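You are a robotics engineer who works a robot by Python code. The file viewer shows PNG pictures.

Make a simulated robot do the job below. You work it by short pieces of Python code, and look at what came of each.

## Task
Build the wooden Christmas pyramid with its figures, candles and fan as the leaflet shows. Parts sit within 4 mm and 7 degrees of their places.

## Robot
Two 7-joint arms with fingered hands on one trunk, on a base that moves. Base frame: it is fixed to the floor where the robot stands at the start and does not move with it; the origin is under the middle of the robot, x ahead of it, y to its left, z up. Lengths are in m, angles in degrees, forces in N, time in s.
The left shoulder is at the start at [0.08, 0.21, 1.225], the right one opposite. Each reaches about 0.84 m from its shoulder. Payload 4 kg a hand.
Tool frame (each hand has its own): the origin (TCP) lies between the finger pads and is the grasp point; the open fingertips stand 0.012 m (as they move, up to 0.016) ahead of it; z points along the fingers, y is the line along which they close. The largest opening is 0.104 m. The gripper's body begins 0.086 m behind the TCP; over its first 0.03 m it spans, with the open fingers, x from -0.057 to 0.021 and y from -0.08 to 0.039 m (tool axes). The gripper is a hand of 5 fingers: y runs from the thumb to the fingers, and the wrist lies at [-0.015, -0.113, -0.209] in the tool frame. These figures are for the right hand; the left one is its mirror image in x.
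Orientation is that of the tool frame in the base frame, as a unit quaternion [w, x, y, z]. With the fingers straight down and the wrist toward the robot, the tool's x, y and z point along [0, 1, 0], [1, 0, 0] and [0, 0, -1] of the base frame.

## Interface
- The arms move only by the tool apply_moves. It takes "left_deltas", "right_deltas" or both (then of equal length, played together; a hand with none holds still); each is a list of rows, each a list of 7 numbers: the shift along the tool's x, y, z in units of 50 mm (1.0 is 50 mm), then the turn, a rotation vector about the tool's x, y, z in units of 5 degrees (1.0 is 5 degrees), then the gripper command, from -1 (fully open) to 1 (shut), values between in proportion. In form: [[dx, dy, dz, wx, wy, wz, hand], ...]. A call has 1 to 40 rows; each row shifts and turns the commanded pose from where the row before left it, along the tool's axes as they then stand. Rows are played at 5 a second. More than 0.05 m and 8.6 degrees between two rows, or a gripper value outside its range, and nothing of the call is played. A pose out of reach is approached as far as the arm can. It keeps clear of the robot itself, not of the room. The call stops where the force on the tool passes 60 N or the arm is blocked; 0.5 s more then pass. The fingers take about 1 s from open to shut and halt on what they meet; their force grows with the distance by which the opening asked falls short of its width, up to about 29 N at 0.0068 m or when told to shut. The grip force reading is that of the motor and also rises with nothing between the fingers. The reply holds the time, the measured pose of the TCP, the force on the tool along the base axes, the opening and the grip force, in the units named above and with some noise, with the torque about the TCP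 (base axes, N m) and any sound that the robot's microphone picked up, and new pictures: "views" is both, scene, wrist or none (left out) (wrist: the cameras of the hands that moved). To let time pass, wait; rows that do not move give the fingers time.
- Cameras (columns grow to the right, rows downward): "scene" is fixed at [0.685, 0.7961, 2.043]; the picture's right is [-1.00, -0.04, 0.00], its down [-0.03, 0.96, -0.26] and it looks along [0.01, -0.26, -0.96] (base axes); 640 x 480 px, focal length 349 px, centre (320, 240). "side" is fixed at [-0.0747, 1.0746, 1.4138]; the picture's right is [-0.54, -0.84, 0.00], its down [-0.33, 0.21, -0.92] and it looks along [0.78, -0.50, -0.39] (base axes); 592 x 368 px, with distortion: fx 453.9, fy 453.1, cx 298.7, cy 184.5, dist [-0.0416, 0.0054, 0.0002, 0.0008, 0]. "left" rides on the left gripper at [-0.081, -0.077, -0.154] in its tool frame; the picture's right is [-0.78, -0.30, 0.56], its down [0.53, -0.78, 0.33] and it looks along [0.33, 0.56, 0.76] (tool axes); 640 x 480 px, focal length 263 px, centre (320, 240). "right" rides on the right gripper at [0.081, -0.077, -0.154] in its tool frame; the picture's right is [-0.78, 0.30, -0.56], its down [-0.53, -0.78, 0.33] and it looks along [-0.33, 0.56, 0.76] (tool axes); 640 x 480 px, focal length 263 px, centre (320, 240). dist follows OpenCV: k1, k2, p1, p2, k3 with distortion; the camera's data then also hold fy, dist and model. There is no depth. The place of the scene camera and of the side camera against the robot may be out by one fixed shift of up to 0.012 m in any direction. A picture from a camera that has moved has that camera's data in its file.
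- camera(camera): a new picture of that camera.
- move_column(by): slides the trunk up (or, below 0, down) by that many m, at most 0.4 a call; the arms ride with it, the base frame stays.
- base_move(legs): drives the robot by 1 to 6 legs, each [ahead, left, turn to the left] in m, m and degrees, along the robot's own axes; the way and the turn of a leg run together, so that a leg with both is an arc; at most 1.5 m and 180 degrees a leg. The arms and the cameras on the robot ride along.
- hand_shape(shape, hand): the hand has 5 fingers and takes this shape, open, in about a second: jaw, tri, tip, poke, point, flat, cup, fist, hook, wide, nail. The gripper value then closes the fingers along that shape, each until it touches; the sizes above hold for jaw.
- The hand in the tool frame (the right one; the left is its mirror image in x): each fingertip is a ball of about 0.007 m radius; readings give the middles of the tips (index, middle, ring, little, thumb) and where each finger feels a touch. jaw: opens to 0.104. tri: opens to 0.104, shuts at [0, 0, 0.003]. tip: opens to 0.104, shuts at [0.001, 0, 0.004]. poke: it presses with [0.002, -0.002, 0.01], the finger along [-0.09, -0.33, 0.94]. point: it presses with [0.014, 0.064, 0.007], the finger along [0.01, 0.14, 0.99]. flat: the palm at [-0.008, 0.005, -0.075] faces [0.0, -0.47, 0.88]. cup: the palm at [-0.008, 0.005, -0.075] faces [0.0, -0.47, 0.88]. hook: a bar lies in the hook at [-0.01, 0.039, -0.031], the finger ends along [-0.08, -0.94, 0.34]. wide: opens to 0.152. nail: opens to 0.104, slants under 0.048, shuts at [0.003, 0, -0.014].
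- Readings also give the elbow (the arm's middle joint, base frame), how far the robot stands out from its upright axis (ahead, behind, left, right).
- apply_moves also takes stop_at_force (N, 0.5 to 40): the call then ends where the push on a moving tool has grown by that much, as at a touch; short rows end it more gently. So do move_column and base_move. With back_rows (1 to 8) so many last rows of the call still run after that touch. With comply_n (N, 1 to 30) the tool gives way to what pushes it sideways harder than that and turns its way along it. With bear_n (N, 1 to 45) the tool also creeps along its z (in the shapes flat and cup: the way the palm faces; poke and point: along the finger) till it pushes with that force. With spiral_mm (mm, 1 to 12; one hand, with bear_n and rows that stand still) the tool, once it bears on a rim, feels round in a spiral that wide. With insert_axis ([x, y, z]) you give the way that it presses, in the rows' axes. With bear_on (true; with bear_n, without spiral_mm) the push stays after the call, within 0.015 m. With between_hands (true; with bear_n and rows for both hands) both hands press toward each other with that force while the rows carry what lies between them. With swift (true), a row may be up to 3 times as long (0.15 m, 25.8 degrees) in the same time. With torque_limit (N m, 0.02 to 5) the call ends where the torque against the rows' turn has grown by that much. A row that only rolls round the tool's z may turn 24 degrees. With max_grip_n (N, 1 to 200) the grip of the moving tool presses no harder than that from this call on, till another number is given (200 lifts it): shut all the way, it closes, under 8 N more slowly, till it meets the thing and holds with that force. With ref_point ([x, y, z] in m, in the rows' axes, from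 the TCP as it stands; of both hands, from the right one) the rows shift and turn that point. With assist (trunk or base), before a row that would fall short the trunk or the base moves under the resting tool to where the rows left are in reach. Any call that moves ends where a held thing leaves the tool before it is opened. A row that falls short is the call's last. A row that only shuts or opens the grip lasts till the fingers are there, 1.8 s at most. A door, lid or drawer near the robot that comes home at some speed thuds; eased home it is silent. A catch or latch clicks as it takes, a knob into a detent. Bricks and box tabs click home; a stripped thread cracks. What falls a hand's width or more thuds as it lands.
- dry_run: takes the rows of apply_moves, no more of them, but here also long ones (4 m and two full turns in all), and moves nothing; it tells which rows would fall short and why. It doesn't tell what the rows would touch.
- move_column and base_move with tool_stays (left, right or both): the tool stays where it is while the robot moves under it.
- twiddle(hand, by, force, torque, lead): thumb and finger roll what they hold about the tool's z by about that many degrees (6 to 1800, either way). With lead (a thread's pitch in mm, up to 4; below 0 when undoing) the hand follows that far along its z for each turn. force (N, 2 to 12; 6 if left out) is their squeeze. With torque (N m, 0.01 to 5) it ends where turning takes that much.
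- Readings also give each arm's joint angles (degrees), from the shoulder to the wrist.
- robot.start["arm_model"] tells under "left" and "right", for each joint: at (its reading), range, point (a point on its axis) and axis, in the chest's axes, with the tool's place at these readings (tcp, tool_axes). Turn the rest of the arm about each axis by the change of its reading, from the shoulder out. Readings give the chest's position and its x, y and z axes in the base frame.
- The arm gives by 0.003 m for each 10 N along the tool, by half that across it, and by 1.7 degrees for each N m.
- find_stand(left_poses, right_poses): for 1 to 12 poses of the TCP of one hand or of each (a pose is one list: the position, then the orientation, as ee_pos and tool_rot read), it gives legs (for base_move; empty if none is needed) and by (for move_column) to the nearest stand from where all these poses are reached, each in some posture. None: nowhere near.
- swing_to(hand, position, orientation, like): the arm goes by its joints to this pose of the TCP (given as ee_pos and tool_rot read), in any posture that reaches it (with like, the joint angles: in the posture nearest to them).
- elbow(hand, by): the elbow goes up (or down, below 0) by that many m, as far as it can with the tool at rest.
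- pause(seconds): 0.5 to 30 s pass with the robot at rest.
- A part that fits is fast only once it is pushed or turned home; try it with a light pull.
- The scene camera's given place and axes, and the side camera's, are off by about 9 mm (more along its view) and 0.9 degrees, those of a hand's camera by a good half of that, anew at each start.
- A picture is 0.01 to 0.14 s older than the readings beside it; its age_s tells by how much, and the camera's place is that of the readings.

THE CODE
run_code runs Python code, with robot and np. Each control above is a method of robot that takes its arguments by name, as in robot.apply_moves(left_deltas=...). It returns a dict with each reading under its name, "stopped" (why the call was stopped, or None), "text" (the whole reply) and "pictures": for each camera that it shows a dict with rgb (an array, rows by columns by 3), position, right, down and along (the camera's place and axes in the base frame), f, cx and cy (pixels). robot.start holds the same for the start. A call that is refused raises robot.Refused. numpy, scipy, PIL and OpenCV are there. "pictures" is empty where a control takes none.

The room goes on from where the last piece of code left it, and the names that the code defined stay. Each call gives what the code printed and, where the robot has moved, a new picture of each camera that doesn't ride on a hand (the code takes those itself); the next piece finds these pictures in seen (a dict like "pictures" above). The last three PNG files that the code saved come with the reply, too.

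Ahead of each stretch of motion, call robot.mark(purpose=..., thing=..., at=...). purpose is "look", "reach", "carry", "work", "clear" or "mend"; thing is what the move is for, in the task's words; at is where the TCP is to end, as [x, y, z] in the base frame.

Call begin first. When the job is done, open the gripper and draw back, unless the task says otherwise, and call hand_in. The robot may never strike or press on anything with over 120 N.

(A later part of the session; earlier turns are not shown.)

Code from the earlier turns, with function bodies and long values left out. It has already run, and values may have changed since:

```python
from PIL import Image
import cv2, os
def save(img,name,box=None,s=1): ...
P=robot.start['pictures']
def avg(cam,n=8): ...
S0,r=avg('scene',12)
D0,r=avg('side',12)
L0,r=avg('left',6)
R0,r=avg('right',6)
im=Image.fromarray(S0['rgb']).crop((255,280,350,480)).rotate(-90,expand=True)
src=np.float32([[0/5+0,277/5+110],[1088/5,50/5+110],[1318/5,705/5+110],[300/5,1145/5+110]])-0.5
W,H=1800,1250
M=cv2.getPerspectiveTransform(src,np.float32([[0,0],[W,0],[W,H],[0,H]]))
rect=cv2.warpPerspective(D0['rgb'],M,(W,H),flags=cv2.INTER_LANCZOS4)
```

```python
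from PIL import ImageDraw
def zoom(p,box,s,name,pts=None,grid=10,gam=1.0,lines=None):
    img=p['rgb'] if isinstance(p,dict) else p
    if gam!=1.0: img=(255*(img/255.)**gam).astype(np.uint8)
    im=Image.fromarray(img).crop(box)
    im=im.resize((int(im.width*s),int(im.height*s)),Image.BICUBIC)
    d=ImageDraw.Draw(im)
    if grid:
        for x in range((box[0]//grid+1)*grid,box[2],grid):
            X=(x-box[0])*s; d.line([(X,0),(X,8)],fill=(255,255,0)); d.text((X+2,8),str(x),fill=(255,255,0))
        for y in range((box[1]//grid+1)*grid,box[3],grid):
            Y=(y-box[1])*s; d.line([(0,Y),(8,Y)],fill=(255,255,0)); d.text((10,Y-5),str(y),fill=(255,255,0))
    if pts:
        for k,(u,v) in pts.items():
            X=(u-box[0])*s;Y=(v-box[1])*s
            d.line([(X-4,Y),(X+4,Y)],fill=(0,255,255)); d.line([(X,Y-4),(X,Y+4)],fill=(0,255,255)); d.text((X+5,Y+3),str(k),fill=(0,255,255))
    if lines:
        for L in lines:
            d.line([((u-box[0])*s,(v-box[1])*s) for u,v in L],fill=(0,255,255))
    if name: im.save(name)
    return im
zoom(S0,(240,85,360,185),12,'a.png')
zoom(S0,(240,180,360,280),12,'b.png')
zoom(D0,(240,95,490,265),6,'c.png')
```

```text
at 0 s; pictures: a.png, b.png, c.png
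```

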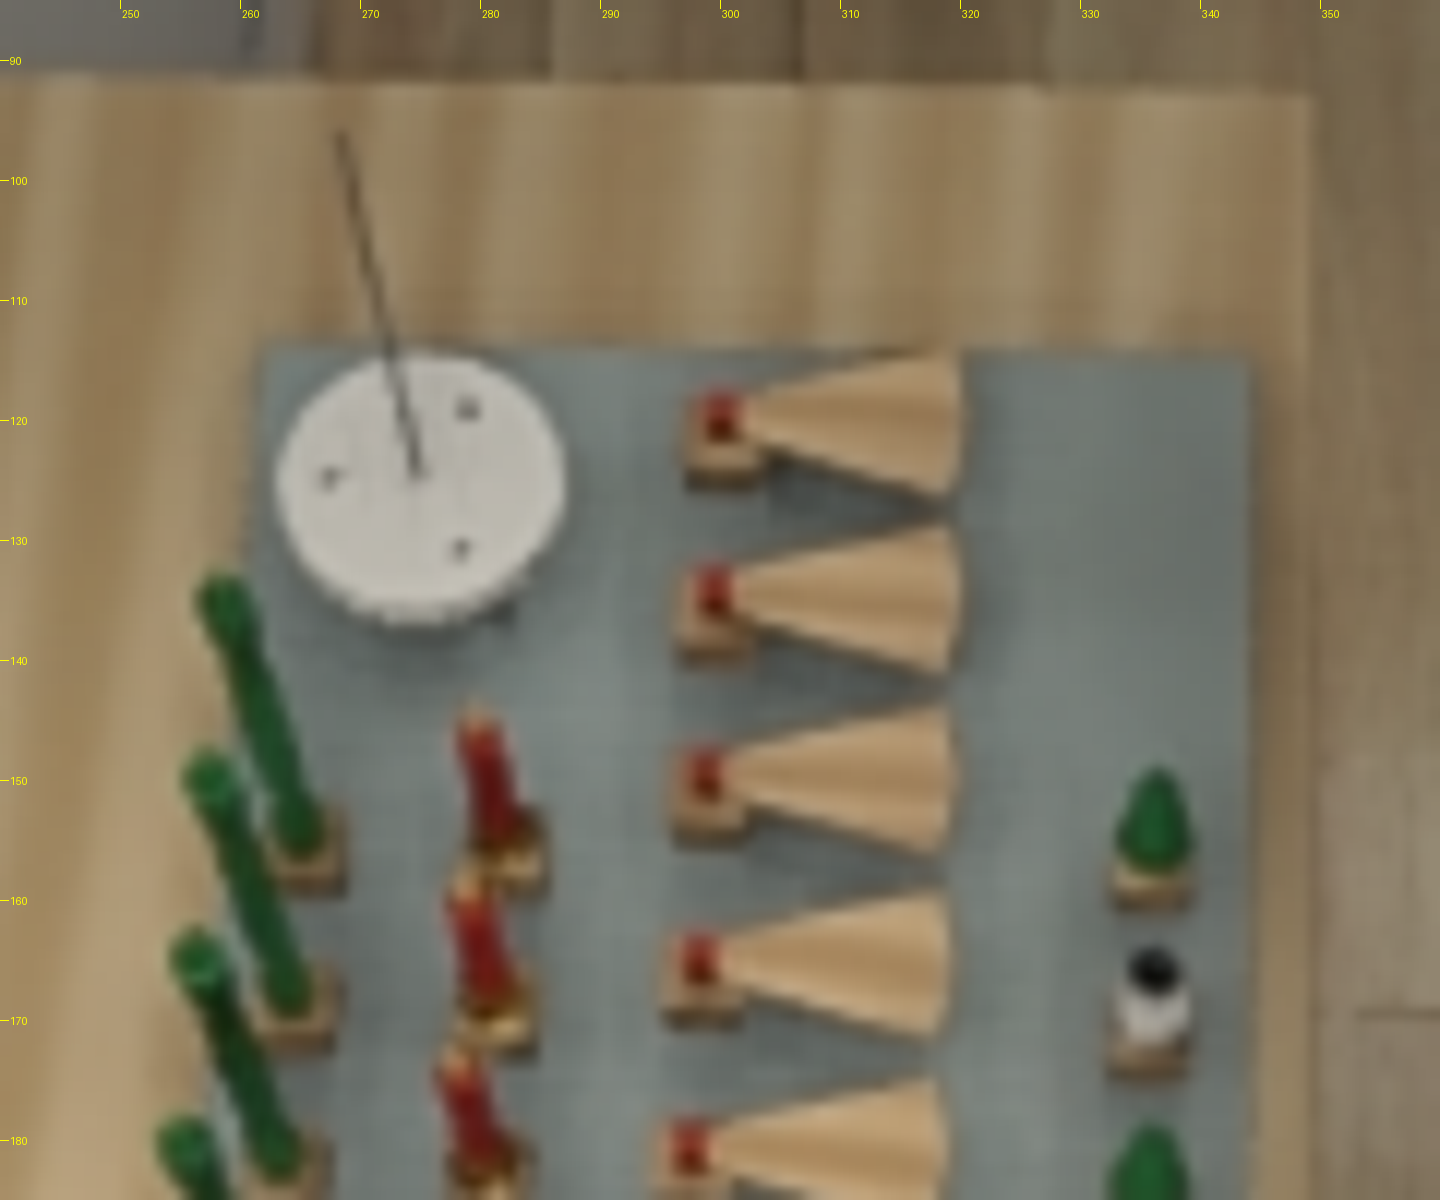

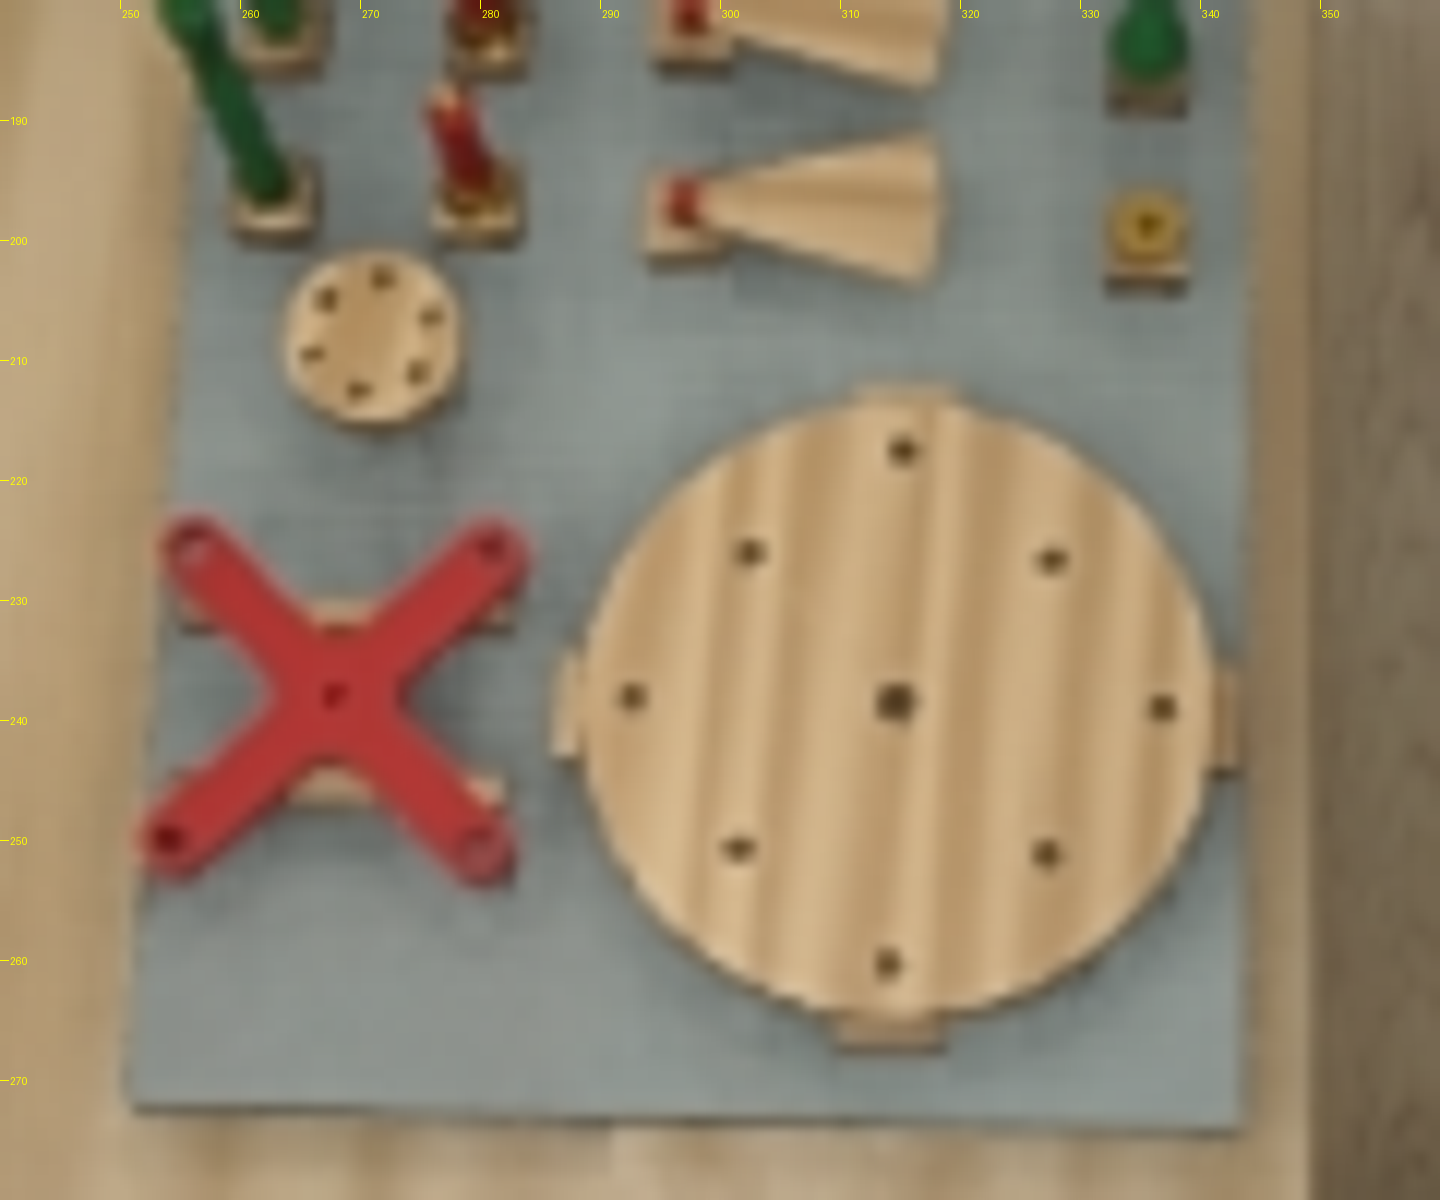

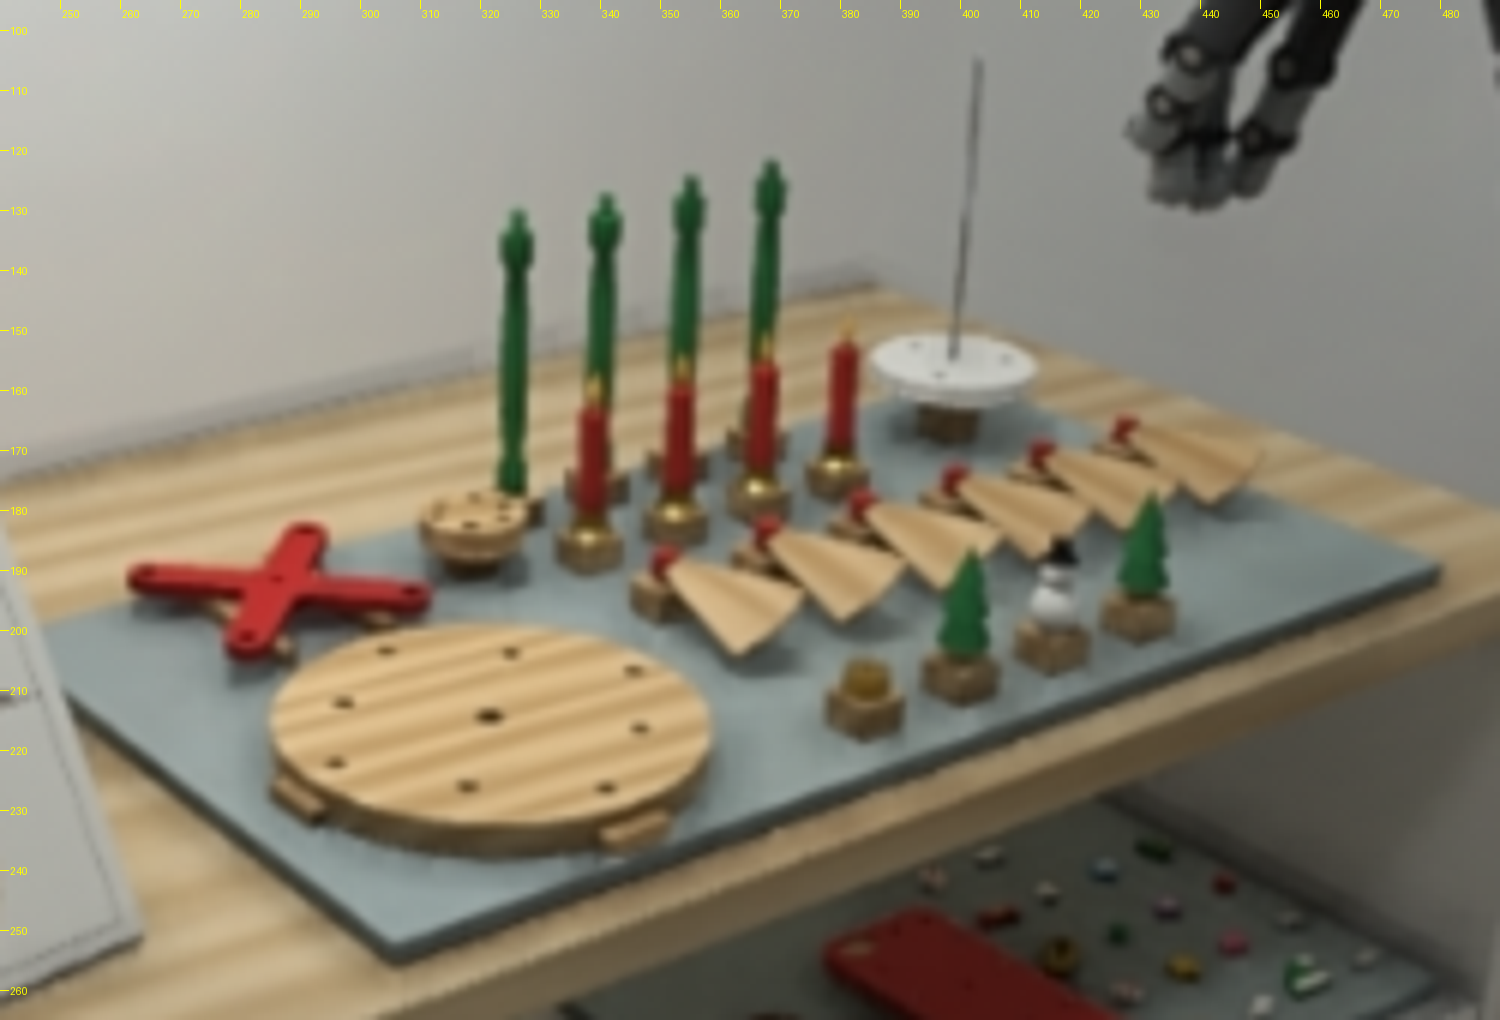

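```python
from scipy.spatial.transform import Rotation as Rot
from scipy.optimize import least_squares
def cvt(d,x0,y0,s): return {k:(x0+u/s,y0+v/s) for k,(u,v) in d.items()}
oS=cvt(dict(B0=(896,702),Cym=(903,450),Cyp=(888,964),Cxp=(631,697),Cxm=(1162,708),Ppm=(749,552),Pmm=(1051,560),Ppp=(738,849),Pmp=(1047,854),
  Mmp=(1240,1126),Mpp=(124,1104),X0=(334,694),Xpm=(193,541),Xmm=(491,547),Xpp=(168,838),Xmp=(481,845),bear=(1147,226),
  H0=(381,277),H1=(327,299),H2=(312,354),H3=(359,391),H4=(417,373),H5=(431,317)),240,180,12)
oS.update(cvt(dict(Txp=(329,477),Tym=(468,408),Typ=(460,549),Stop=(341,130),Sbot=(418,476),Mmm=(1252,353),Mpm=(259,344),Tab_mm=(1310,94),tree1=(1158,765),tree2=(1152,1122),hat=(1154,967)),240,85,12))
oD=cvt(dict(B0=(489,716),Cym=(633,671),Cyp=(335,763),Cxp=(387,651),Cxm=(605,788),Ppm=(511,653),Pmm=(640,728),Ppp=(344,703),Pmp=(468,787),
  Txp=(915,345),Tym=(1006,359),Typ=(939,375),Stop=(979,58),Sbot=(953,358),tree1=(1152,485),tree2=(972,543),post1=(771,161),post2=(691,176),post3=(606,195),post4=(518,210),
  b1lo=(1212,503),b1hi=(1265,453),b5lo=(843,622),b5hi=(907,565),b6lo=(737,657),b6hi=(804,597),Mmm=(1442,568),Mmp=(396,946),
  X0=(277,579),Xpm=(306,531),Xmm=(413,593),Xpp=(146,573),Xmp=(245,637),hat=(1060,541),cand1=(849,315),cand4=(594,374)),240,95,6)
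oL=cvt(dict(Cxp=(236,991),Ppm=(322,983),Cym=(407,1005),Pmm=(383,1118),Txp=(869,196),Tym=(979,186),Typ=(870,278),Sbot=(905,218),tree1=(967,648),tree2=(672,864),
  post1=(537,130),post2=(428,240),post3=(325,342),post4=(228,438),b1hi=(1325,293),b1lo=(1212,423),b2hi=(1149,428),b2lo=(1050,545),b3hi=(984,549),b3lo=(902,657),b4hi=(835,665),b4lo=(765,759),b5hi=(697,770),b5lo=(636,857),b6hi=(570,870),b6lo=(517,945),
  Mpm=(1012,126),X0=(190,881),Xpm=(234,778),Xmm=(274,882),Xpp=(115,881),Xmp=(151,985),bear=(588,1014),hat=(821,783),cand1=(670,338),cand2=(558,434),cand3=(452,525),cand4=(357,610),
  H0=(363,727),H1=(341,716),H2=(313,736),H3=(303,766),H4=(323,778),H5=(353,757)),250,0,5)
oL.update(cvt(dict(Cxm=(630,492),Pmp=(594,491),Mmm=(1143,181)),0,0,2))
oR=cvt(dict(Txp=(1330,474),Tym=(1339,563),Typ=(1238,481),Stop=(1499,127),Sbot=(1305,503),tree1=(672,560),tree2=(203,243),b1hi=(1245,852),b1lo=(1132,815),b2hi=(1091,743),b2lo=(973,708),b3hi=(921,627),b3lo=(802,586),b4hi=(738,496),b4lo=(612,457),b5hi=(534,356),b5lo=(402,313),b6hi=(305,198),b6lo=(167,152),Mpm=(1450,622),bear=(2,230),hat=(453,446),cand1=(1062,212),cand2=(913,86)),0,0,5)
oR.update(cvt(dict(Mmm=(458,441),Tab_mm=(543,525)),0,0,2))
def camR(p):
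    R=np.array([p['right'],p['down'],p['along']],float).T
    U,_,Vt=np.linalg.svd(R); return U@Vt
def proj_raw(p,R,c,X):
    q=(np.asarray(X,float)-c)@R
    x=q[...,0]/q[...,2]; y=q[...,1]/q[...,2]
    if 'dist' in p:
        k1,k2,p1,p2,k3=p['dist']; r2=x*x+y*y; g=1+k1*r2+k2*r2*r2+k3*r2**3
        x,y=x*g+2*p1*x*y+p2*(r2+2*x*x), y*g+p1*(r2+2*y*y)+2*p2*x*y
    return np.stack([p['f']*x+p['cx'],p.get('fy',p['f'])*y+p['cy']],-1)
def pose(p,d):
    R=camR(p); return R@Rot.from_rotvec(d[3:6]).as_matrix(), np.array(p['position'])+R@d[:3]
def ray_raw(p,R,uv):
    x=(uv[0]-p['cx'])/p['f']; y=(uv[1]-p['cy'])/p.get('fy',p['f'])
    if 'dist' in p:
        x,y=cv2.undistortPoints(np.array([[[x,y]]],float),np.eye(3),np.array(p['dist']))[0,0]
    v=R@np.array([x,y,1.]); return v/np.linalg.norm(v)
def tri_rays(rs):
    A=np.zeros((3,3));b=np.zeros(3)
    for c,v in rs:
        Q=np.eye(3)-np.outer(v,v);A+=Q;b+=Q@c
    return np.linalg.solve(A,b)
views=[('scene',S0,oS),('side',D0,oD),('left',L0,oL),('right',R0,oR)]
names=sorted({k for _,_,o in views for k in o if sum(k in oo for _,_,oo in views)>=2})
X0=np.array([tri_rays([(np.array(p['position']),ray_raw(p,camR(p),o[k])) for _,p,o in views if k in o]) for k in names])
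ix={k:i for i,k in enumerate(names)}
cams=['scene','side','left','right']
sig={'scene':(0.007,0.009),'side':(0.007,0.009),'left':(0.003,0.005),'right':(0.003,0.005)}
planes=[['B0','Cym','Cyp','Cxp','Cxm','Ppm','Pmm','Ppp','Pmp'],['Mmm','Mpm','Mmp'],['post1','post2','post3','post4'],['b%dlo'%i for i in range(1,7)],['b%dhi'%i for i in range(1,7)],['tree1','tree2'],['cand1','cand2','cand4'],['X0','Xpm','Xmm','Xpp','Xmp'],['H%d'%i for i in range(6)]]
def res(v):
    D=v[:24].reshape(4,6); X=v[24:].reshape(-1,3); out=[]
    for (n,p,o),d in zip(views,D):
        R,c=pose(p,d); ks=[k for k in o if k in ix]
        out.append(((proj_raw(p,R,c,X[[ix[k] for k in ks]])-np.array([o[k] for k in ks]))/0.3).ravel())
        out.append(d[:3]/sig[n][0]); out.append(d[3:]/sig[n][1])
    for pl in planes:
        z=X[[ix[k] for k in pl],2]; out.append((z-z.mean())/0.0003)
    return np.concatenate(out)
sol=least_squares(res,np.r_[np.zeros(24),X0.ravel()],loss='soft_l1',x_scale=0.001)
Dc=dict(zip(cams,sol.x[:24].reshape(4,6))); Xs=dict(zip(names,sol.x[24:].reshape(-1,3)))
np.set_printoptions(precision=4,suppress=True,linewidth=160)
for n in cams: print(n,Dc[n][:3]*1000,np.degrees(Dc[n][3:]))
for k in names:
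    e=[ '%s %.2f'%(n[:2],np.linalg.norm(proj_raw(p,*pose(p,Dc[n]),Xs[k])-o[k])) for n,p,o in views if k in o]
    print(k,Xs[k],e)
```

```text
scene [-5.3874  0.5368  2.6978] [-0.9979 -0.8514 -0.19  ]
side [-10.4994  17.6662  12.6408] [-0.1894  0.0174  0.2722]
left [ 0.3926  1.731  -1.1995] [-0.1254  0.164  -0.1495]
right [ 1.9287 -0.2764 -1.2446] [0.254  0.0277 0.0437]
B0 [0.7367 0.5023 0.8939] ['sc 0.09', 'si 0.08']
Cxm [0.6618 0.5013 0.894 ] ['sc 0.17', 'si 0.12', 'le 0.40']
Cxp [0.8111 0.5033 0.8938] ['sc 0.16', 'si 0.17', 'le 0.05']
Cym [0.7381 0.4275 0.8938] ['sc 0.04', 'si 0.12', 'le 0.05']
Cyp [0.7355 0.5771 0.8939] ['sc 0.08', 'si 0.13']
H0 [0.8889 0.3854 0.9069] ['sc 0.28', 'le 0.27']
H1 [0.9049 0.3925 0.907 ] ['sc 0.04', 'le 0.04']
H2 [0.9075 0.4096 0.907 ] ['sc 0.10', 'le 0.09']
H3 [0.8937 0.4205 0.907 ] ['sc 0.16', 'le 0.16']
H4 [0.8773 0.4141 0.907 ] ['sc 0.06', 'le 0.04']
H5 [0.8749 0.3964 0.907 ] ['sc 0.15', 'le 0.11']
Mmm [0.6482 0.01   0.8749] ['sc 0.38', 'si 0.54', 'le 0.30', 'ri 0.72']
Mmp [0.6354 0.6151 0.875 ] ['sc 0.20', 'si 0.14']
Mpm [0.9611 0.0146 0.875 ] ['sc 0.34', 'le 0.41', 'ri 0.72']
Pmm [0.6944 0.4583 0.8939] ['sc 0.07', 'si 0.05', 'le 0.04']
Pmp [0.6919 0.5441 0.8938] ['sc 0.14', 'si 0.09', 'le 0.13']
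Ppm [0.7803 0.4602 0.8939] ['sc 0.20', 'si 0.09', 'le 0.10']
Ppp [0.7787 0.5458 0.8939] ['sc 0.17', 'si 0.12']
Sbot [0.8998 0.0894 0.9204] ['sc 0.12', 'si 0.03', 'le 0.05', 'ri 0.10']
Stop [0.8979 0.0902 1.0817] ['sc 0.28', 'si 0.48', 'ri 0.10']
Tab_mm [ 0.63   -0.0951  0.8611] ['sc 0.47', 'ri 0.17']
Txp [0.9272 0.0899 0.9195] ['sc 0.22', 'si 0.16', 'le 0.22', 'ri 0.27']
Tym [0.886  0.0654 0.9193] ['sc 0.06', 'si 0.19', 'le 0.16', 'ri 0.08']
Typ [0.8855 0.113  0.9193] ['sc 0.11', 'si 0.18', 'le 0.21', 'ri 0.24']
X0 [0.8962 0.5062 0.8949] ['sc 0.16', 'si 0.47', 'le 0.10']
Xmm [0.8537 0.4618 0.8949] ['sc 0.22', 'si 0.29', 'le 0.49']
Xmp [0.8523 0.5481 0.8949] ['sc 0.42', 'si 0.33', 'le 0.18']
Xpm [0.9399 0.4626 0.8947] ['sc 0.07', 'si 0.35', 'le 0.36']
Xpp [0.9384 0.55   0.8948] ['sc 0.20', 'si 0.15', 'le 0.15']
b1hi [0.7422 0.0306 0.9062] ['si 0.19', 'le 0.05', 'ri 0.08']
b1lo [0.7403 0.07   0.8882] ['si 0.60', 'le 0.42', 'ri 0.16']
b2hi [0.7408 0.0921 0.9062] ['le 0.23', 'ri 0.34']
b2lo [0.7389 0.1312 0.8882] ['le 0.31', 'ri 0.45']
b3hi [0.7396 0.1536 0.9062] ['le 0.53', 'ri 0.26']
b3lo [0.7381 0.1919 0.8882] ['le 0.19', 'ri 0.13']
b4hi [0.7387 0.2148 0.9062] ['le 0.10', 'ri 0.10']
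b4lo [0.7365 0.2523 0.8883] ['le 0.11', 'ri 0.07']
b5hi [0.7367 0.2754 0.9062] ['si 0.24', 'le 0.30', 'ri 0.06']
b5lo [0.7349 0.3131 0.8882] ['si 0.16', 'le 0.19', 'ri 0.10']
b6hi [0.7349 0.3366 0.9061] ['si 0.08', 'le 0.37', 'ri 0.14']
b6lo [0.7336 0.3741 0.8882] ['si 0.15', 'le 0.25', 'ri 0.07']
bear [0.6722 0.3595 0.9011] ['sc 0.53', 'le 0.32', 'ri 0.09']
cand1 [0.8686 0.1948 0.9723] ['si 0.10', 'le 0.26', 'ri 0.19']
cand2 [0.8679 0.2474 0.9724] ['le 0.23', 'ri 0.13']
cand4 [0.8682 0.3512 0.9723] ['si 0.12', 'le 0.12']
hat [0.6728 0.2485 0.9341] ['sc 0.34', 'si 0.12', 'le 0.25', 'ri 0.10']
post1 [0.9318 0.1949 1.0352] ['si 0.03', 'le 0.01']
post2 [0.9294 0.2478 1.0352] ['si 0.25', 'le 0.08']
post3 [0.9281 0.3007 1.0352] ['si 0.10', 'le 0.08']
post4 [0.9267 0.3536 1.0352] ['si 0.40', 'le 0.11']
tree1 [0.6736 0.1919 0.9469] ['sc 0.23', 'si 0.36', 'le 0.29', 'ri 0.13']
tree2 [0.6716 0.3034 0.9469] ['sc 0.18', 'si 0.10', 'le 0.23', 'ri 0.09']
at 0 s; pictures: none, as the robot has not moved
```

```python
import time
print(os.cpu_count())
def PC(n,p): return pose(p,Dc[n])
def proj(n,p,X): return proj_raw(p,*PC(n,p),X)
def ray(n,p,uv):
    R,c=PC(n,p); return c,ray_raw(p,R,uv)
def atz(n,p,uv,z):
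    c,v=ray(n,p,uv); return c+v*(z-c[2])/v[2]
def tri(*obs): return tri_rays([ray(*o) for o in obs])
print('leaflet top right',tri(('scene',S0,(265,290.5)),('side',D0,(217.6,120)),('left',L0,(150,190.5))))
print('leaflet bottom right',tri(('scene',S0,(324,294)),('side',D0,(263.5,251))))
print('leaflet top left',tri(('scene',S0,(278.7,476)),('side',D0,(-1,165))))
print('leaflet bottom left',tri(('scene',S0,(340,433.5)),('side',D0,(60,339))))
print('base front corners',tri(('left',L0,(597,365)),('right',R0,(133,427))),tri(('left',L0,(585,430)),('right',R0,(62,406))))
for z in (0.05,0.1,0.2): print(z,atz('scene',S0,(403,205),z),atz('left',L0,(587,420),z))
print('table front',atz('scene',S0,(349,250),0.865),atz('scene',S0,(349,440),0.865),'back',atz('scene',S0,(200,250),0.865))
AM=robot.start['arm_model']
def fk(hand,q,full=False):
    m=AM[hand]; R=np.eye(3); t=np.zeros(3); pts=[];axs=[]
    for a,p,q0,qi in zip(m['axis'],m['point'],m['at'],q):
        a=np.array(a)/np.linalg.norm(a); p=np.array(p)
        pts.append(R@p+t); axs.append(R@a)
        Ri=Rot.from_rotvec(a*np.radians(qi-q0)).as_matrix()
        t=R@(p-Ri@p)+t; R=R@Ri
    T=np.array(m['tool_axes']).T
    if full: return R@np.array(m['tcp'])+t,R@T,np.array(pts),np.array(axs)
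    return R@np.array(m['tcp'])+t,R@T
print(fk('left',AM['left']['at']))
zoom(S0,(380,0,640,260),4,'a.png',grid=20,gam=0.7)
zoom(D0,(410,0,592,310),4,'b.png',grid=20,gam=0.7)
```

```text
2
leaflet top right [0.8497 0.7065 1.1328]
leaflet bottom right [0.6976 0.6852 0.8709]
leaflet top left [0.7827 1.1262 1.1371]
leaflet bottom left [0.6326 1.1018 0.8731]
base front corners [ 0.0385 -0.2536 -1.688 ] [ 0.0629  0.173  -0.5685]
0.05 [0.2494 0.0569 0.05  ] [0.1263 0.2213 0.05  ]
0.1 [0.2605 0.0755 0.1   ] [0.1355 0.2245 0.1   ]
0.2 [0.2827 0.1126 0.2   ] [0.1538 0.2307 0.2   ]
table front [0.6177 0.5308 0.865 ] [0.6045 1.1202 0.865 ] back [1.1329 0.5514 0.865 ]
(array([ 0.4335,  0.379 , -0.0534]), array([[-0.0001,  1.    ,  0.0027],
       [ 1.    ,  0.0001,  0.0016],
       [ 0.0016,  0.0027, -1.    ]]))
at 0 s; pictures: a.png, b.png
```

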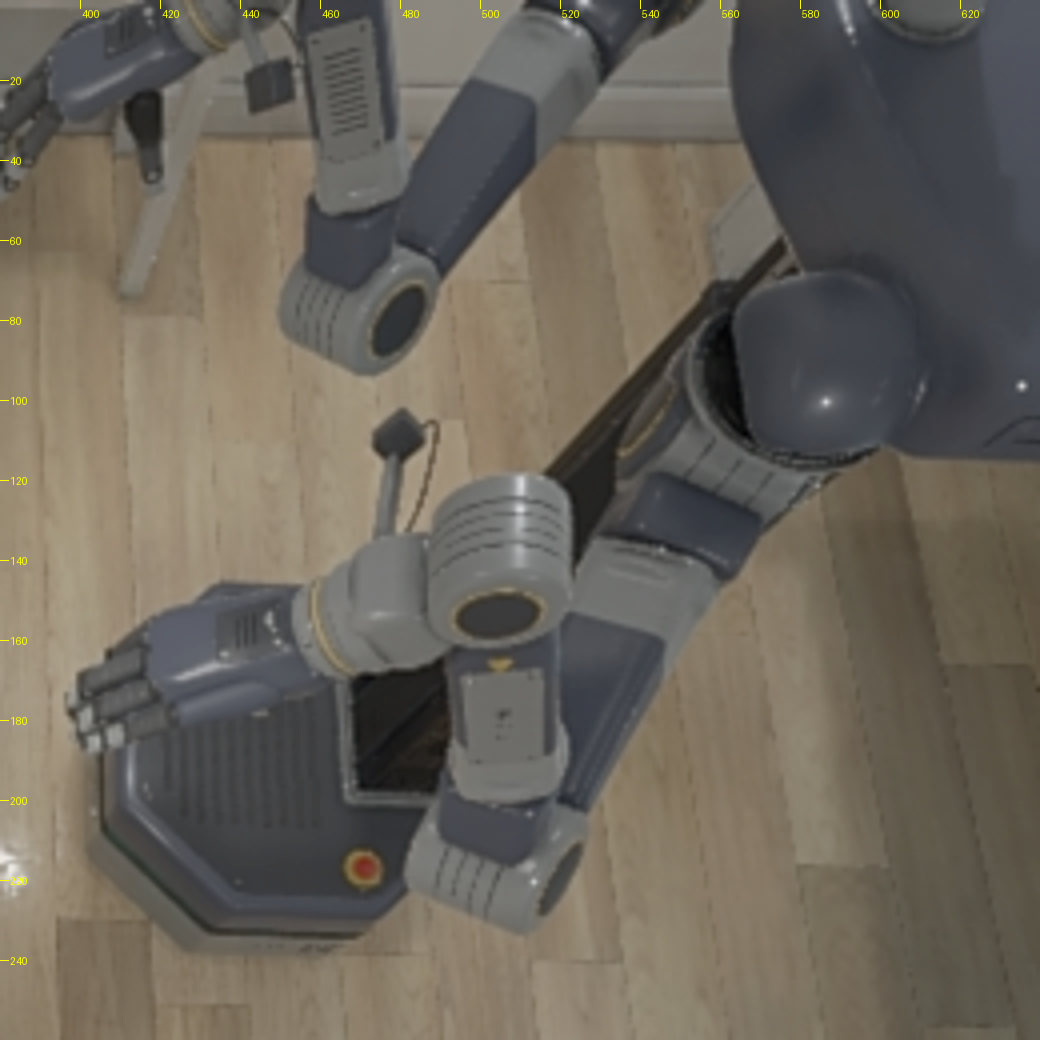

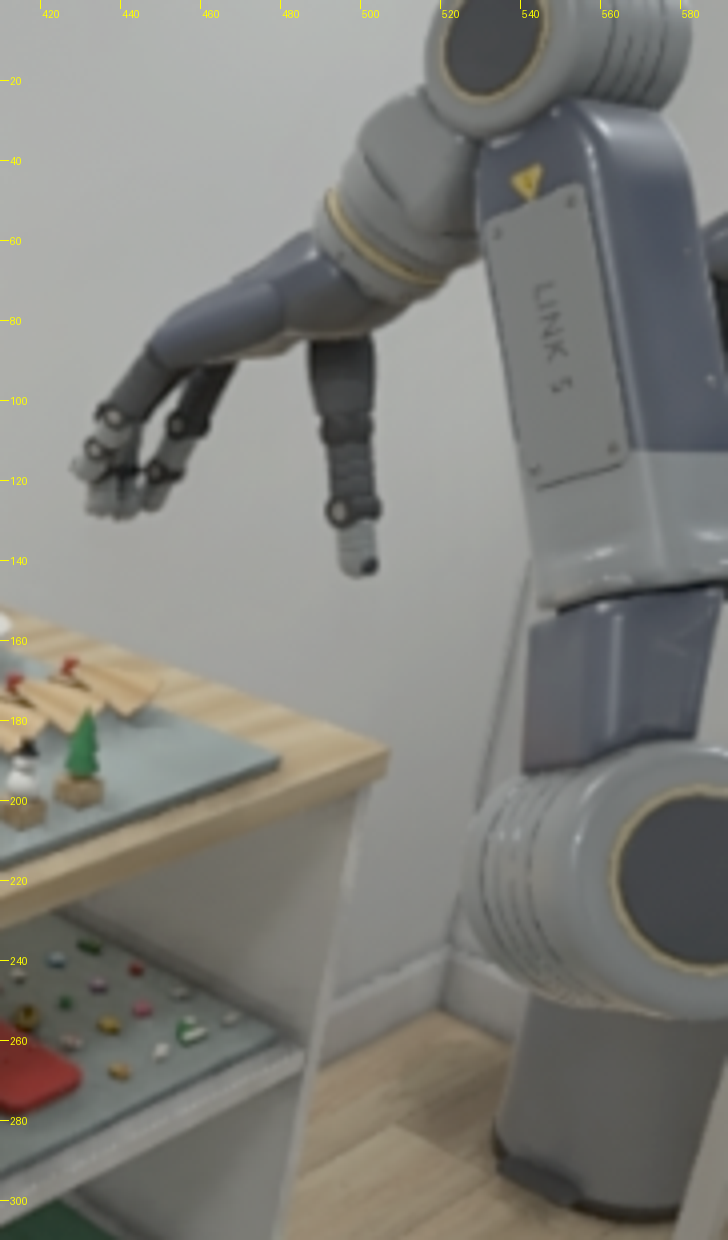

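```python
Rdown=np.array([[0,1,0],[1,0,0],[0,0,-1.]]).T
def Rz(a): return Rot.from_euler('z',a,degrees=True).as_matrix()
def Ry(a): return Rot.from_euler('y',a,degrees=True).as_matrix()
def Rx(a): return Rot.from_euler('x',a,degrees=True).as_matrix()
def ori(hand,yaw=0,lean=0,pitch=0):
    s=1 if hand=='right' else -1
    return Rz(yaw)@Rdown@Ry(s*lean)@Rx(pitch)
def q2R(q): return Rot.from_quat([q[1],q[2],q[3],q[0]]).as_matrix()
def R2q(R):
    x,y,z,w=Rot.from_matrix(R).as_quat(); return [float(w),float(x),float(y),float(z)]
def rod(a,th):
    K=np.array([[0,-a[2],a[1]],[a[2],0,-a[0]],[-a[1],a[0],0]]); return np.eye(3)+np.sin(th)*K+(1-np.cos(th))*K@K
AMn={h:dict(ax=[np.array(a)/np.linalg.norm(a) for a in AM[h]['axis']],pt=[np.array(p) for p in AM[h]['point']],at=np.array(AM[h]['at']),rng=np.array(AM[h]['range']),tcp=np.array(AM[h]['tcp']),T=np.array(AM[h]['tool_axes']).T) for h in AM}
def fkf(hand,q):
    m=AMn[hand]; R=np.eye(3); t=np.zeros(3); pts=[];axs=[]
    for a,p,d in zip(m['ax'],m['pt'],np.radians(q-m['at'])):
        pts.append(R@p+t); axs.append(R@a); Ri=rod(a,d); t=R@(p-Ri@p)+t; R=R@Ri
    return R@m['tcp']+t,R@m['T'],np.array(pts),np.array(axs)
def ik(hand,p,R,q0=None,it=60):
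    m=AMn[hand]; q=np.array(m['at'] if q0 is None else q0,float); lo,hi=m['rng'].T; mid=(lo+hi)/2; hw=(hi-lo)/2
    for i in range(it):
        pc,Rc,pts,axs=fkf(hand,q)
        e=np.r_[p-pc,0.3*Rot.from_matrix(R@Rc.T).as_rotvec()]
        J=np.vstack([np.cross(axs,pc-pts).T,0.3*axs.T])
        Jp=J.T@np.linalg.inv(J@J.T+1e-4*np.eye(6))
        u=(q-mid)/hw; g=-0.15*u**5 if i<it-8 else 0*u
        dq=Jp@e+(np.eye(7)-Jp@J)@g
        dq*=min(1,0.25/np.abs(dq).max())
        q=np.clip(q+np.degrees(dq),lo,hi)
    return q,np.linalg.norm(e),np.minimum(q-lo,hi-q).min(),pts
C=np.array([0.7367,0.5023])
poses=[('right',(0.672,0.36,0.897),20,0),('right',(*C,0.9),20,0),('right',(0.899,0.09,1.06),20,0),('right',(*C,1.12),20,0),
('right',(0.673,0.19,0.92),50,18),('right',(0.765,0.502,0.95),50,18),('right',(0.723,0.478,0.95),0,18),('left',(0.672,0.30,0.92),0,18),('left',(0.723,0.526,0.95),0,18),
('right',(0.932,0.195,1.02),20,0),('right',(0.932,0.195,1.13),20,0),('right',(0.78,0.46,1.05),30,0),('left',(0.928,0.30,1.02),-20,0),('left',(0.928,0.30,1.13),-20,0),('left',(0.78,0.546,1.05),-30,0),
('left',(0.896,0.506,0.89),0,0),('left',(*C,1.11),0,0),('right',(0.868,0.195,0.95),0,18),('right',(0.811,0.503,0.95),75,18),('left',(0.811,0.503,0.95),-75,18),('right',(0.662,0.501,0.95),-60,18),('left',(0.662,0.501,0.95),60,18),
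('right',(0.81,0.05,0.90),90,0),('left',(0.807,0.23,0.90),-90,0),('right',(*C,1.12),-60,0),('right',(*C,1.12),60,0),('left',(*C,1.12),60,0),('left',(*C,1.12),-60,0)]
t0=time.time()
for st in [(0.29,0.36,1.30),(0.29,0.36,1.40),(0.29,0.42,1.35),(0.25,0.36,1.35),(0.29,0.30,1.35)]:
    out=[]
    for h,p,yw,ln in poses:
        q,e,mg,pts=ik(h,np.array(p)-st,ori(h,yw,ln))
        out.append('%d'%mg if e<0.002 else 'X')
    print(st,' '.join(out))
print(time.time()-t0)
```

```text
(0.29, 0.36, 1.3) 39 43 22 23 6 34 41 40 32 34 25 28 49 39 36 54 26 38 31 29 14 6 6 41 11 13 10 36
(0.29, 0.36, 1.4) 48 44 34 29 21 50 43 40 46 48 33 41 44 47 39 52 22 54 3 34 23 34 19 17 15 25 10 37
(0.29, 0.42, 1.35) 41 45 26 22 7 35 45 47 38 38 26 30 38 44 38 58 23 42 30 35 13 11 17 14 18 12 11 39
(0.25, 0.36, 1.35) 48 46 33 29 14 44 43 53 46 46 33 38 34 40 40 49 27 49 X 25 23 19 10 7 13 22 12 37
(0.29, 0.3, 1.35) 46 42 29 28 22 49 40 41 40 43 31 38 53 42 35 62 25 50 X 28 22 29 14 42 8 25 13 35
7.440082550048828
at 0 s; pictures: none, as the robot has not moved
```

```python
print(r.keys())
ps=np.array([np.r_[p['position'],p['along']] for p in [robot.camera(camera='left')['pictures']['left'] for i in range(5)]]); print(ps)
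robot.mark(purpose='reach',thing='bearing',at=[0.672,0.36,0.90])
r=robot.move_column(by=0.135); print(r['text'])
r=robot.base_move(legs=[[0.285,0.36,0.0]]); print(r['text'])
last=r
L1,_=avg('left',6); R1,_=avg('right',6)
save(L1['rgb'],'a.png',None,2); save(R1['rgb'],'b.png',None,2)
```

```text
dict_keys(['stopped', 'text', 'taken', 'pictures'])
[[ 0.3617  0.3008  1.3231  0.5534  0.3319 -0.7639]
 [ 0.3617  0.3008  1.3231  0.5534  0.3319 -0.7639]
 [ 0.3617  0.3008  1.3231  0.5534  0.3319 -0.7639]
 [ 0.3617  0.3008  1.3231  0.5534  0.3319 -0.7639]
 [ 0.3617  0.3008  1.3231  0.5534  0.3319 -0.7639]]
t: 2.2
left_ee_pos: [0.4401, 0.3839, 1.3014]
left_tool_rot: [0.0, 0.707, 0.707, -0.003]
left_force: [-0.5, 0.1, 0.1]
left_ft_torque: [-0.02, 0.02, -0.02]
left_gripper_width: 0.1035
left_gripper_force: 0.0
left_shape: jaw
left_fingertips: [[-0.0054, 0.0573, 0.0029], [0.0109, 0.0585, 0.0039], [0.0283, 0.0601, -0.0006], [0.0441, 0.0568, -0.0186], [0.0004, -0.0585, 0.002]]
left_joint angles: [62.6, 71.9, -29.1, 102.6, 61.8, -115.6, 10.8]
left_elbow: [0.1995, 0.4648, 1.2493]
right_ee_pos: [0.4913, -0.0572, 1.2787]
right_tool_rot: [0.0, 0.707, 0.707, -0.002]
right_force: [1.0, 0.3, 0.2]
right_ft_torque: [-0.02, 0.0, -0.01]
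right_gripper_width: 0.1037
right_gripper_force: 0.0
right_shape: jaw
right_fingertips: [[0.0068, 0.058, 0.0029], [-0.0112, 0.0589, 0.0041], [-0.0281, 0.0588, -0.0001], [-0.043, 0.0567, -0.0193], [0.0, -0.059, 0.0018]]
right_joint angles: [-47.3, 66.3, 27.2, 101.3, -46.4, -115.6, -11.4]
right_elbow: [0.2543, -0.0051, 1.2196]
trunk travel left (down, up): [-0.735, 0.105]
robot x, y, heading: [0.0045, -0.0007, -0.2]
stands out: [0.567, 0.27, 0.533, 0.299]
chest position: [0.0039, 0.0016, 1.3577]
chest axes: [[1.0, 0.0, -0.0026], [0.0, 1.0, -0.0017], [0.0026, 0.0017, 1.0]]
t: 5.6
left_ee_pos: [0.7247, 0.7394, 1.3035]
left_tool_rot: [0.0, 0.708, 0.706, -0.003]
left_force: [-0.2, -0.6, -0.4]
left_ft_torque: [-0.01, 0.01, 0.04]
left_gripper_width: 0.1035
left_gripper_force: 0.0
left_shape: jaw
left_fingertips: [[-0.0054, 0.0573, 0.0029], [0.0109, 0.0585, 0.0039], [0.0283, 0.0601, -0.0006], [0.0441, 0.0568, -0.0186], [0.0004, -0.0585, 0.002]]
left_joint angles: [62.7, 72.0, -29.1, 102.7, 61.9, -115.7, 10.9]
left_elbow: [0.4867, 0.8202, 1.2484]
right_ee_pos: [0.7745, 0.3001, 1.2779]
right_tool_rot: [0.001, 0.708, 0.706, -0.002]
right_force: [0.8, -0.2, 0.3]
right_ft_torque: [0.01, 0.02, -0.04]
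right_gripper_width: 0.1037
right_gripper_force: 0.1
right_shape: jaw
right_fingertips: [[0.0068, 0.058, 0.0029], [-0.0112, 0.0589, 0.0041], [-0.0281, 0.0588, -0.0001], [-0.043, 0.0567, -0.0193], [0.0, -0.059, 0.0018]]
right_joint angles: [-47.3, 66.4, 27.2, 101.4, -46.4, -115.7, -11.5]
right_elbow: [0.5406, 0.3499, 1.2203]
trunk travel left (down, up): [-0.733, 0.107]
robot x, y, heading: [0.2815, 0.3576, 0.1]
stands out: [0.567, 0.27, 0.534, 0.298]
chest position: [0.2872, 0.3591, 1.3565]
chest axes: [[1.0, -0.0022, -0.0027], [0.0022, 1.0, -0.0022], [0.0027, 0.0022, 1.0]]
at 6 s; pictures: scene, side, a.png, b.png
```

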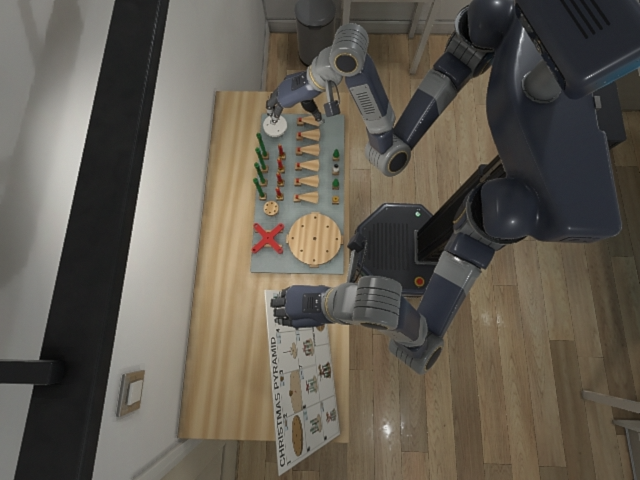

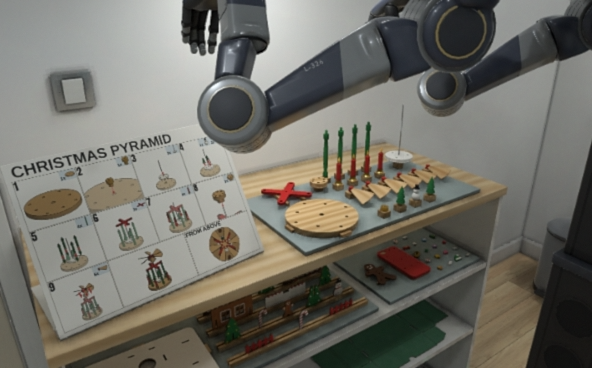

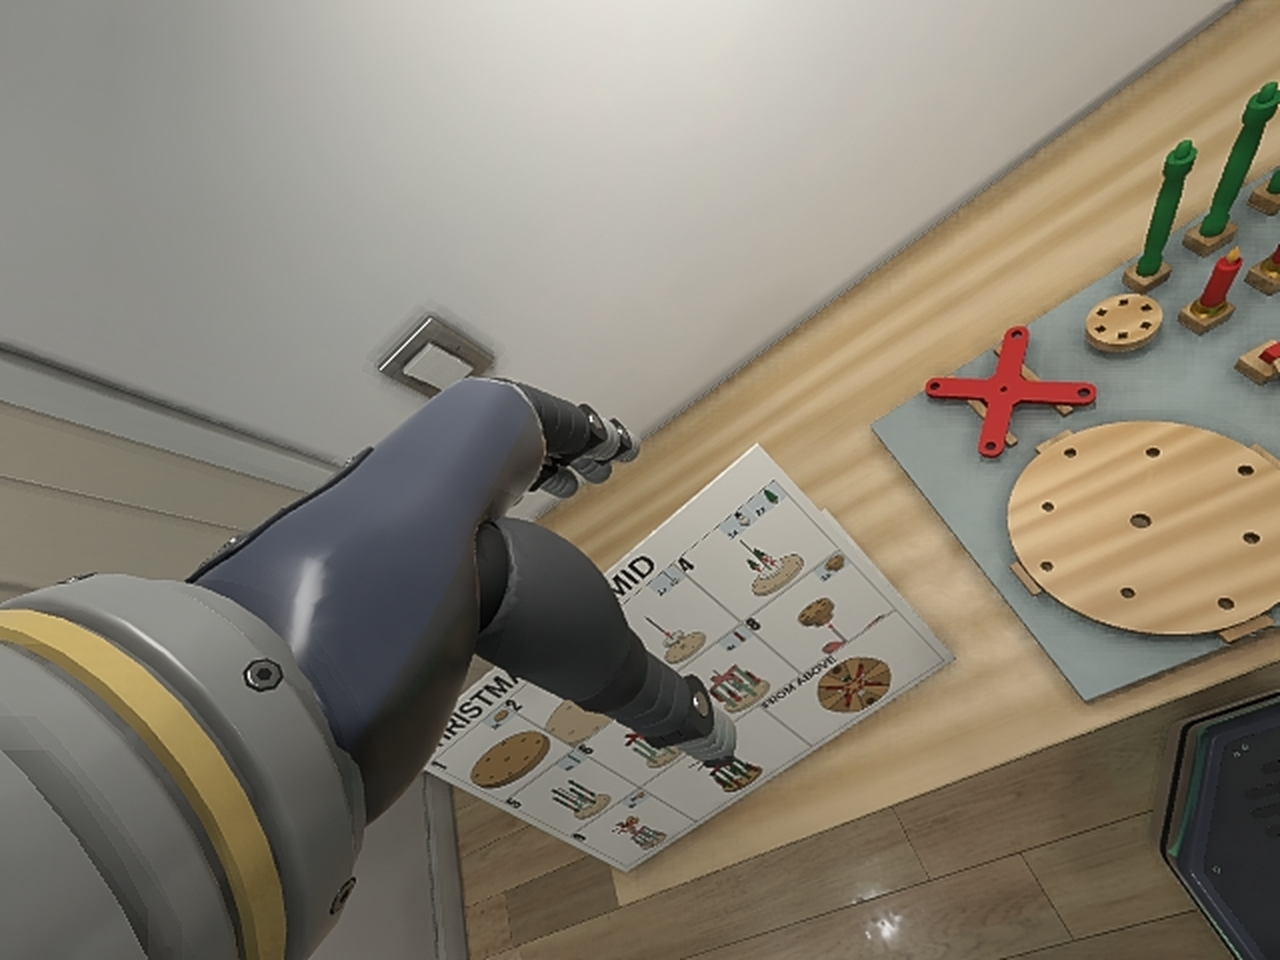

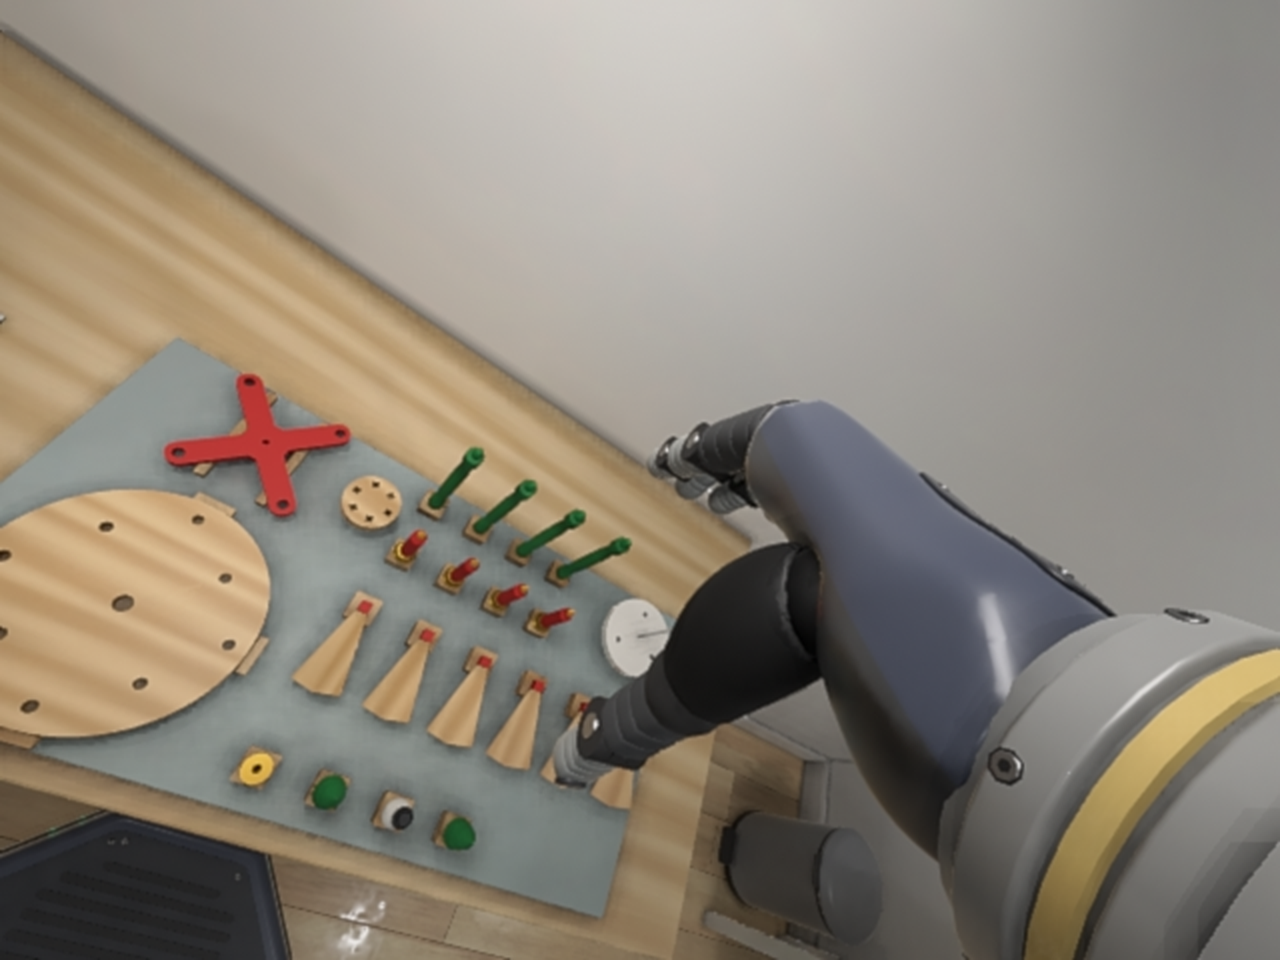

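```python
def blob(p,uv,rad,chan=None,dark=True,it=4):
    img=p['rgb'].astype(float); g=img.mean(2) if chan is None else img[...,chan]
    u,v=uv
    for i in range(it):
        n=int(rad*1.8+3); x0,y0=int(u)-n,int(v)-n
        if x0<0 or y0<0 or x0+2*n+1>g.shape[1] or y0+2*n+1>g.shape[0]: return None
        w=g[y0:y0+2*n+1,x0:x0+2*n+1]; yy,xx=np.mgrid[y0:y0+2*n+1,x0:x0+2*n+1]+0.5
        d=np.hypot(xx-u,yy-v); ring=(d>rad)&(d<rad+1.5)
        bg=np.median(w[ring]); s=(bg-w) if dark else (w-bg); pk=s[d<rad].max()
        if pk<12: return None
        ww=np.clip((s-0.25*pk)/(0.45*pk),0,1)*(d<rad)
        u,v=(ww*xx).sum()/ww.sum(),(ww*yy).sum()/ww.sum()
    return (u,v)
holeR={'B0':.006,'bear':.0025,'X0':.0025}
for k in ['Cym','Cyp','Cxp','Cxm','Ppm','Pmm','Ppp','Pmp']: holeR[k]=.004
for k in ['Xpm','Xmm','Xpp','Xmp']: holeR[k]=.004
for k in ['Txp','Tym','Typ']: holeR[k]=.003
for i in range(6): holeR['H%d'%i]=.003
def auto(n,p,keys,off=(0,0),maxd=4):
    o={}; R,c=PC(n,p)
    for k in keys:
        q=(Xs[k]-c)@R
        if q[2]<0.05: continue
        uv=proj(n,p,Xs[k])+off; rp=holeR[k]*p['f']/q[2]*np.linalg.norm(q)/q[2]+1.3
        b=blob(p,uv,rp,chan=0)
        if b is not None and np.linalg.norm(b-uv)<maxd: o[k]=b
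    return o
oL1=auto('left',L1,holeR); oR1=auto('right',R1,holeR)
for k in oL1: print('L',k,np.array(oL1[k])-proj('left',L1,Xs[k]))
for k in oR1: print('R',k,np.array(oR1[k])-proj('right',R1,Xs[k]))
zoom(L1,(420,30,640,360),5,'a.png',oL1,grid=20)
zoom(R1,(0,160,350,460),4.5,'b.png',oR1,grid=20)
zoom(L1,(340,215,490,375),8,'c.png',grid=20)
```

```text
L B0 [3.7545 1.0709]
L X0 [2.9599 0.5224]
L Cyp [3.1761 1.3195]
L Cxp [2.9732 0.7071]
L Ppm [3.6685 0.8081]
L Ppp [3.0546 1.0122]
L Pmp [2.8499 0.8561]
L Xpm [2.3407 0.3728]
L Xmm [3.155  0.5901]
L Xpp [2.7009 0.3846]
L Xmp [2.9613 0.7476]
L H0 [3.4513 0.3615]
L H1 [3.5707 0.4826]
L H2 [3.7467 0.3617]
L H3 [3.7577 0.3212]
L H4 [3.9347 0.0604]
L H5 [3.5782 0.3259]
R Xpm [-0.0883  3.8539]
at 6 s; pictures: a.png, b.png, c.png
```

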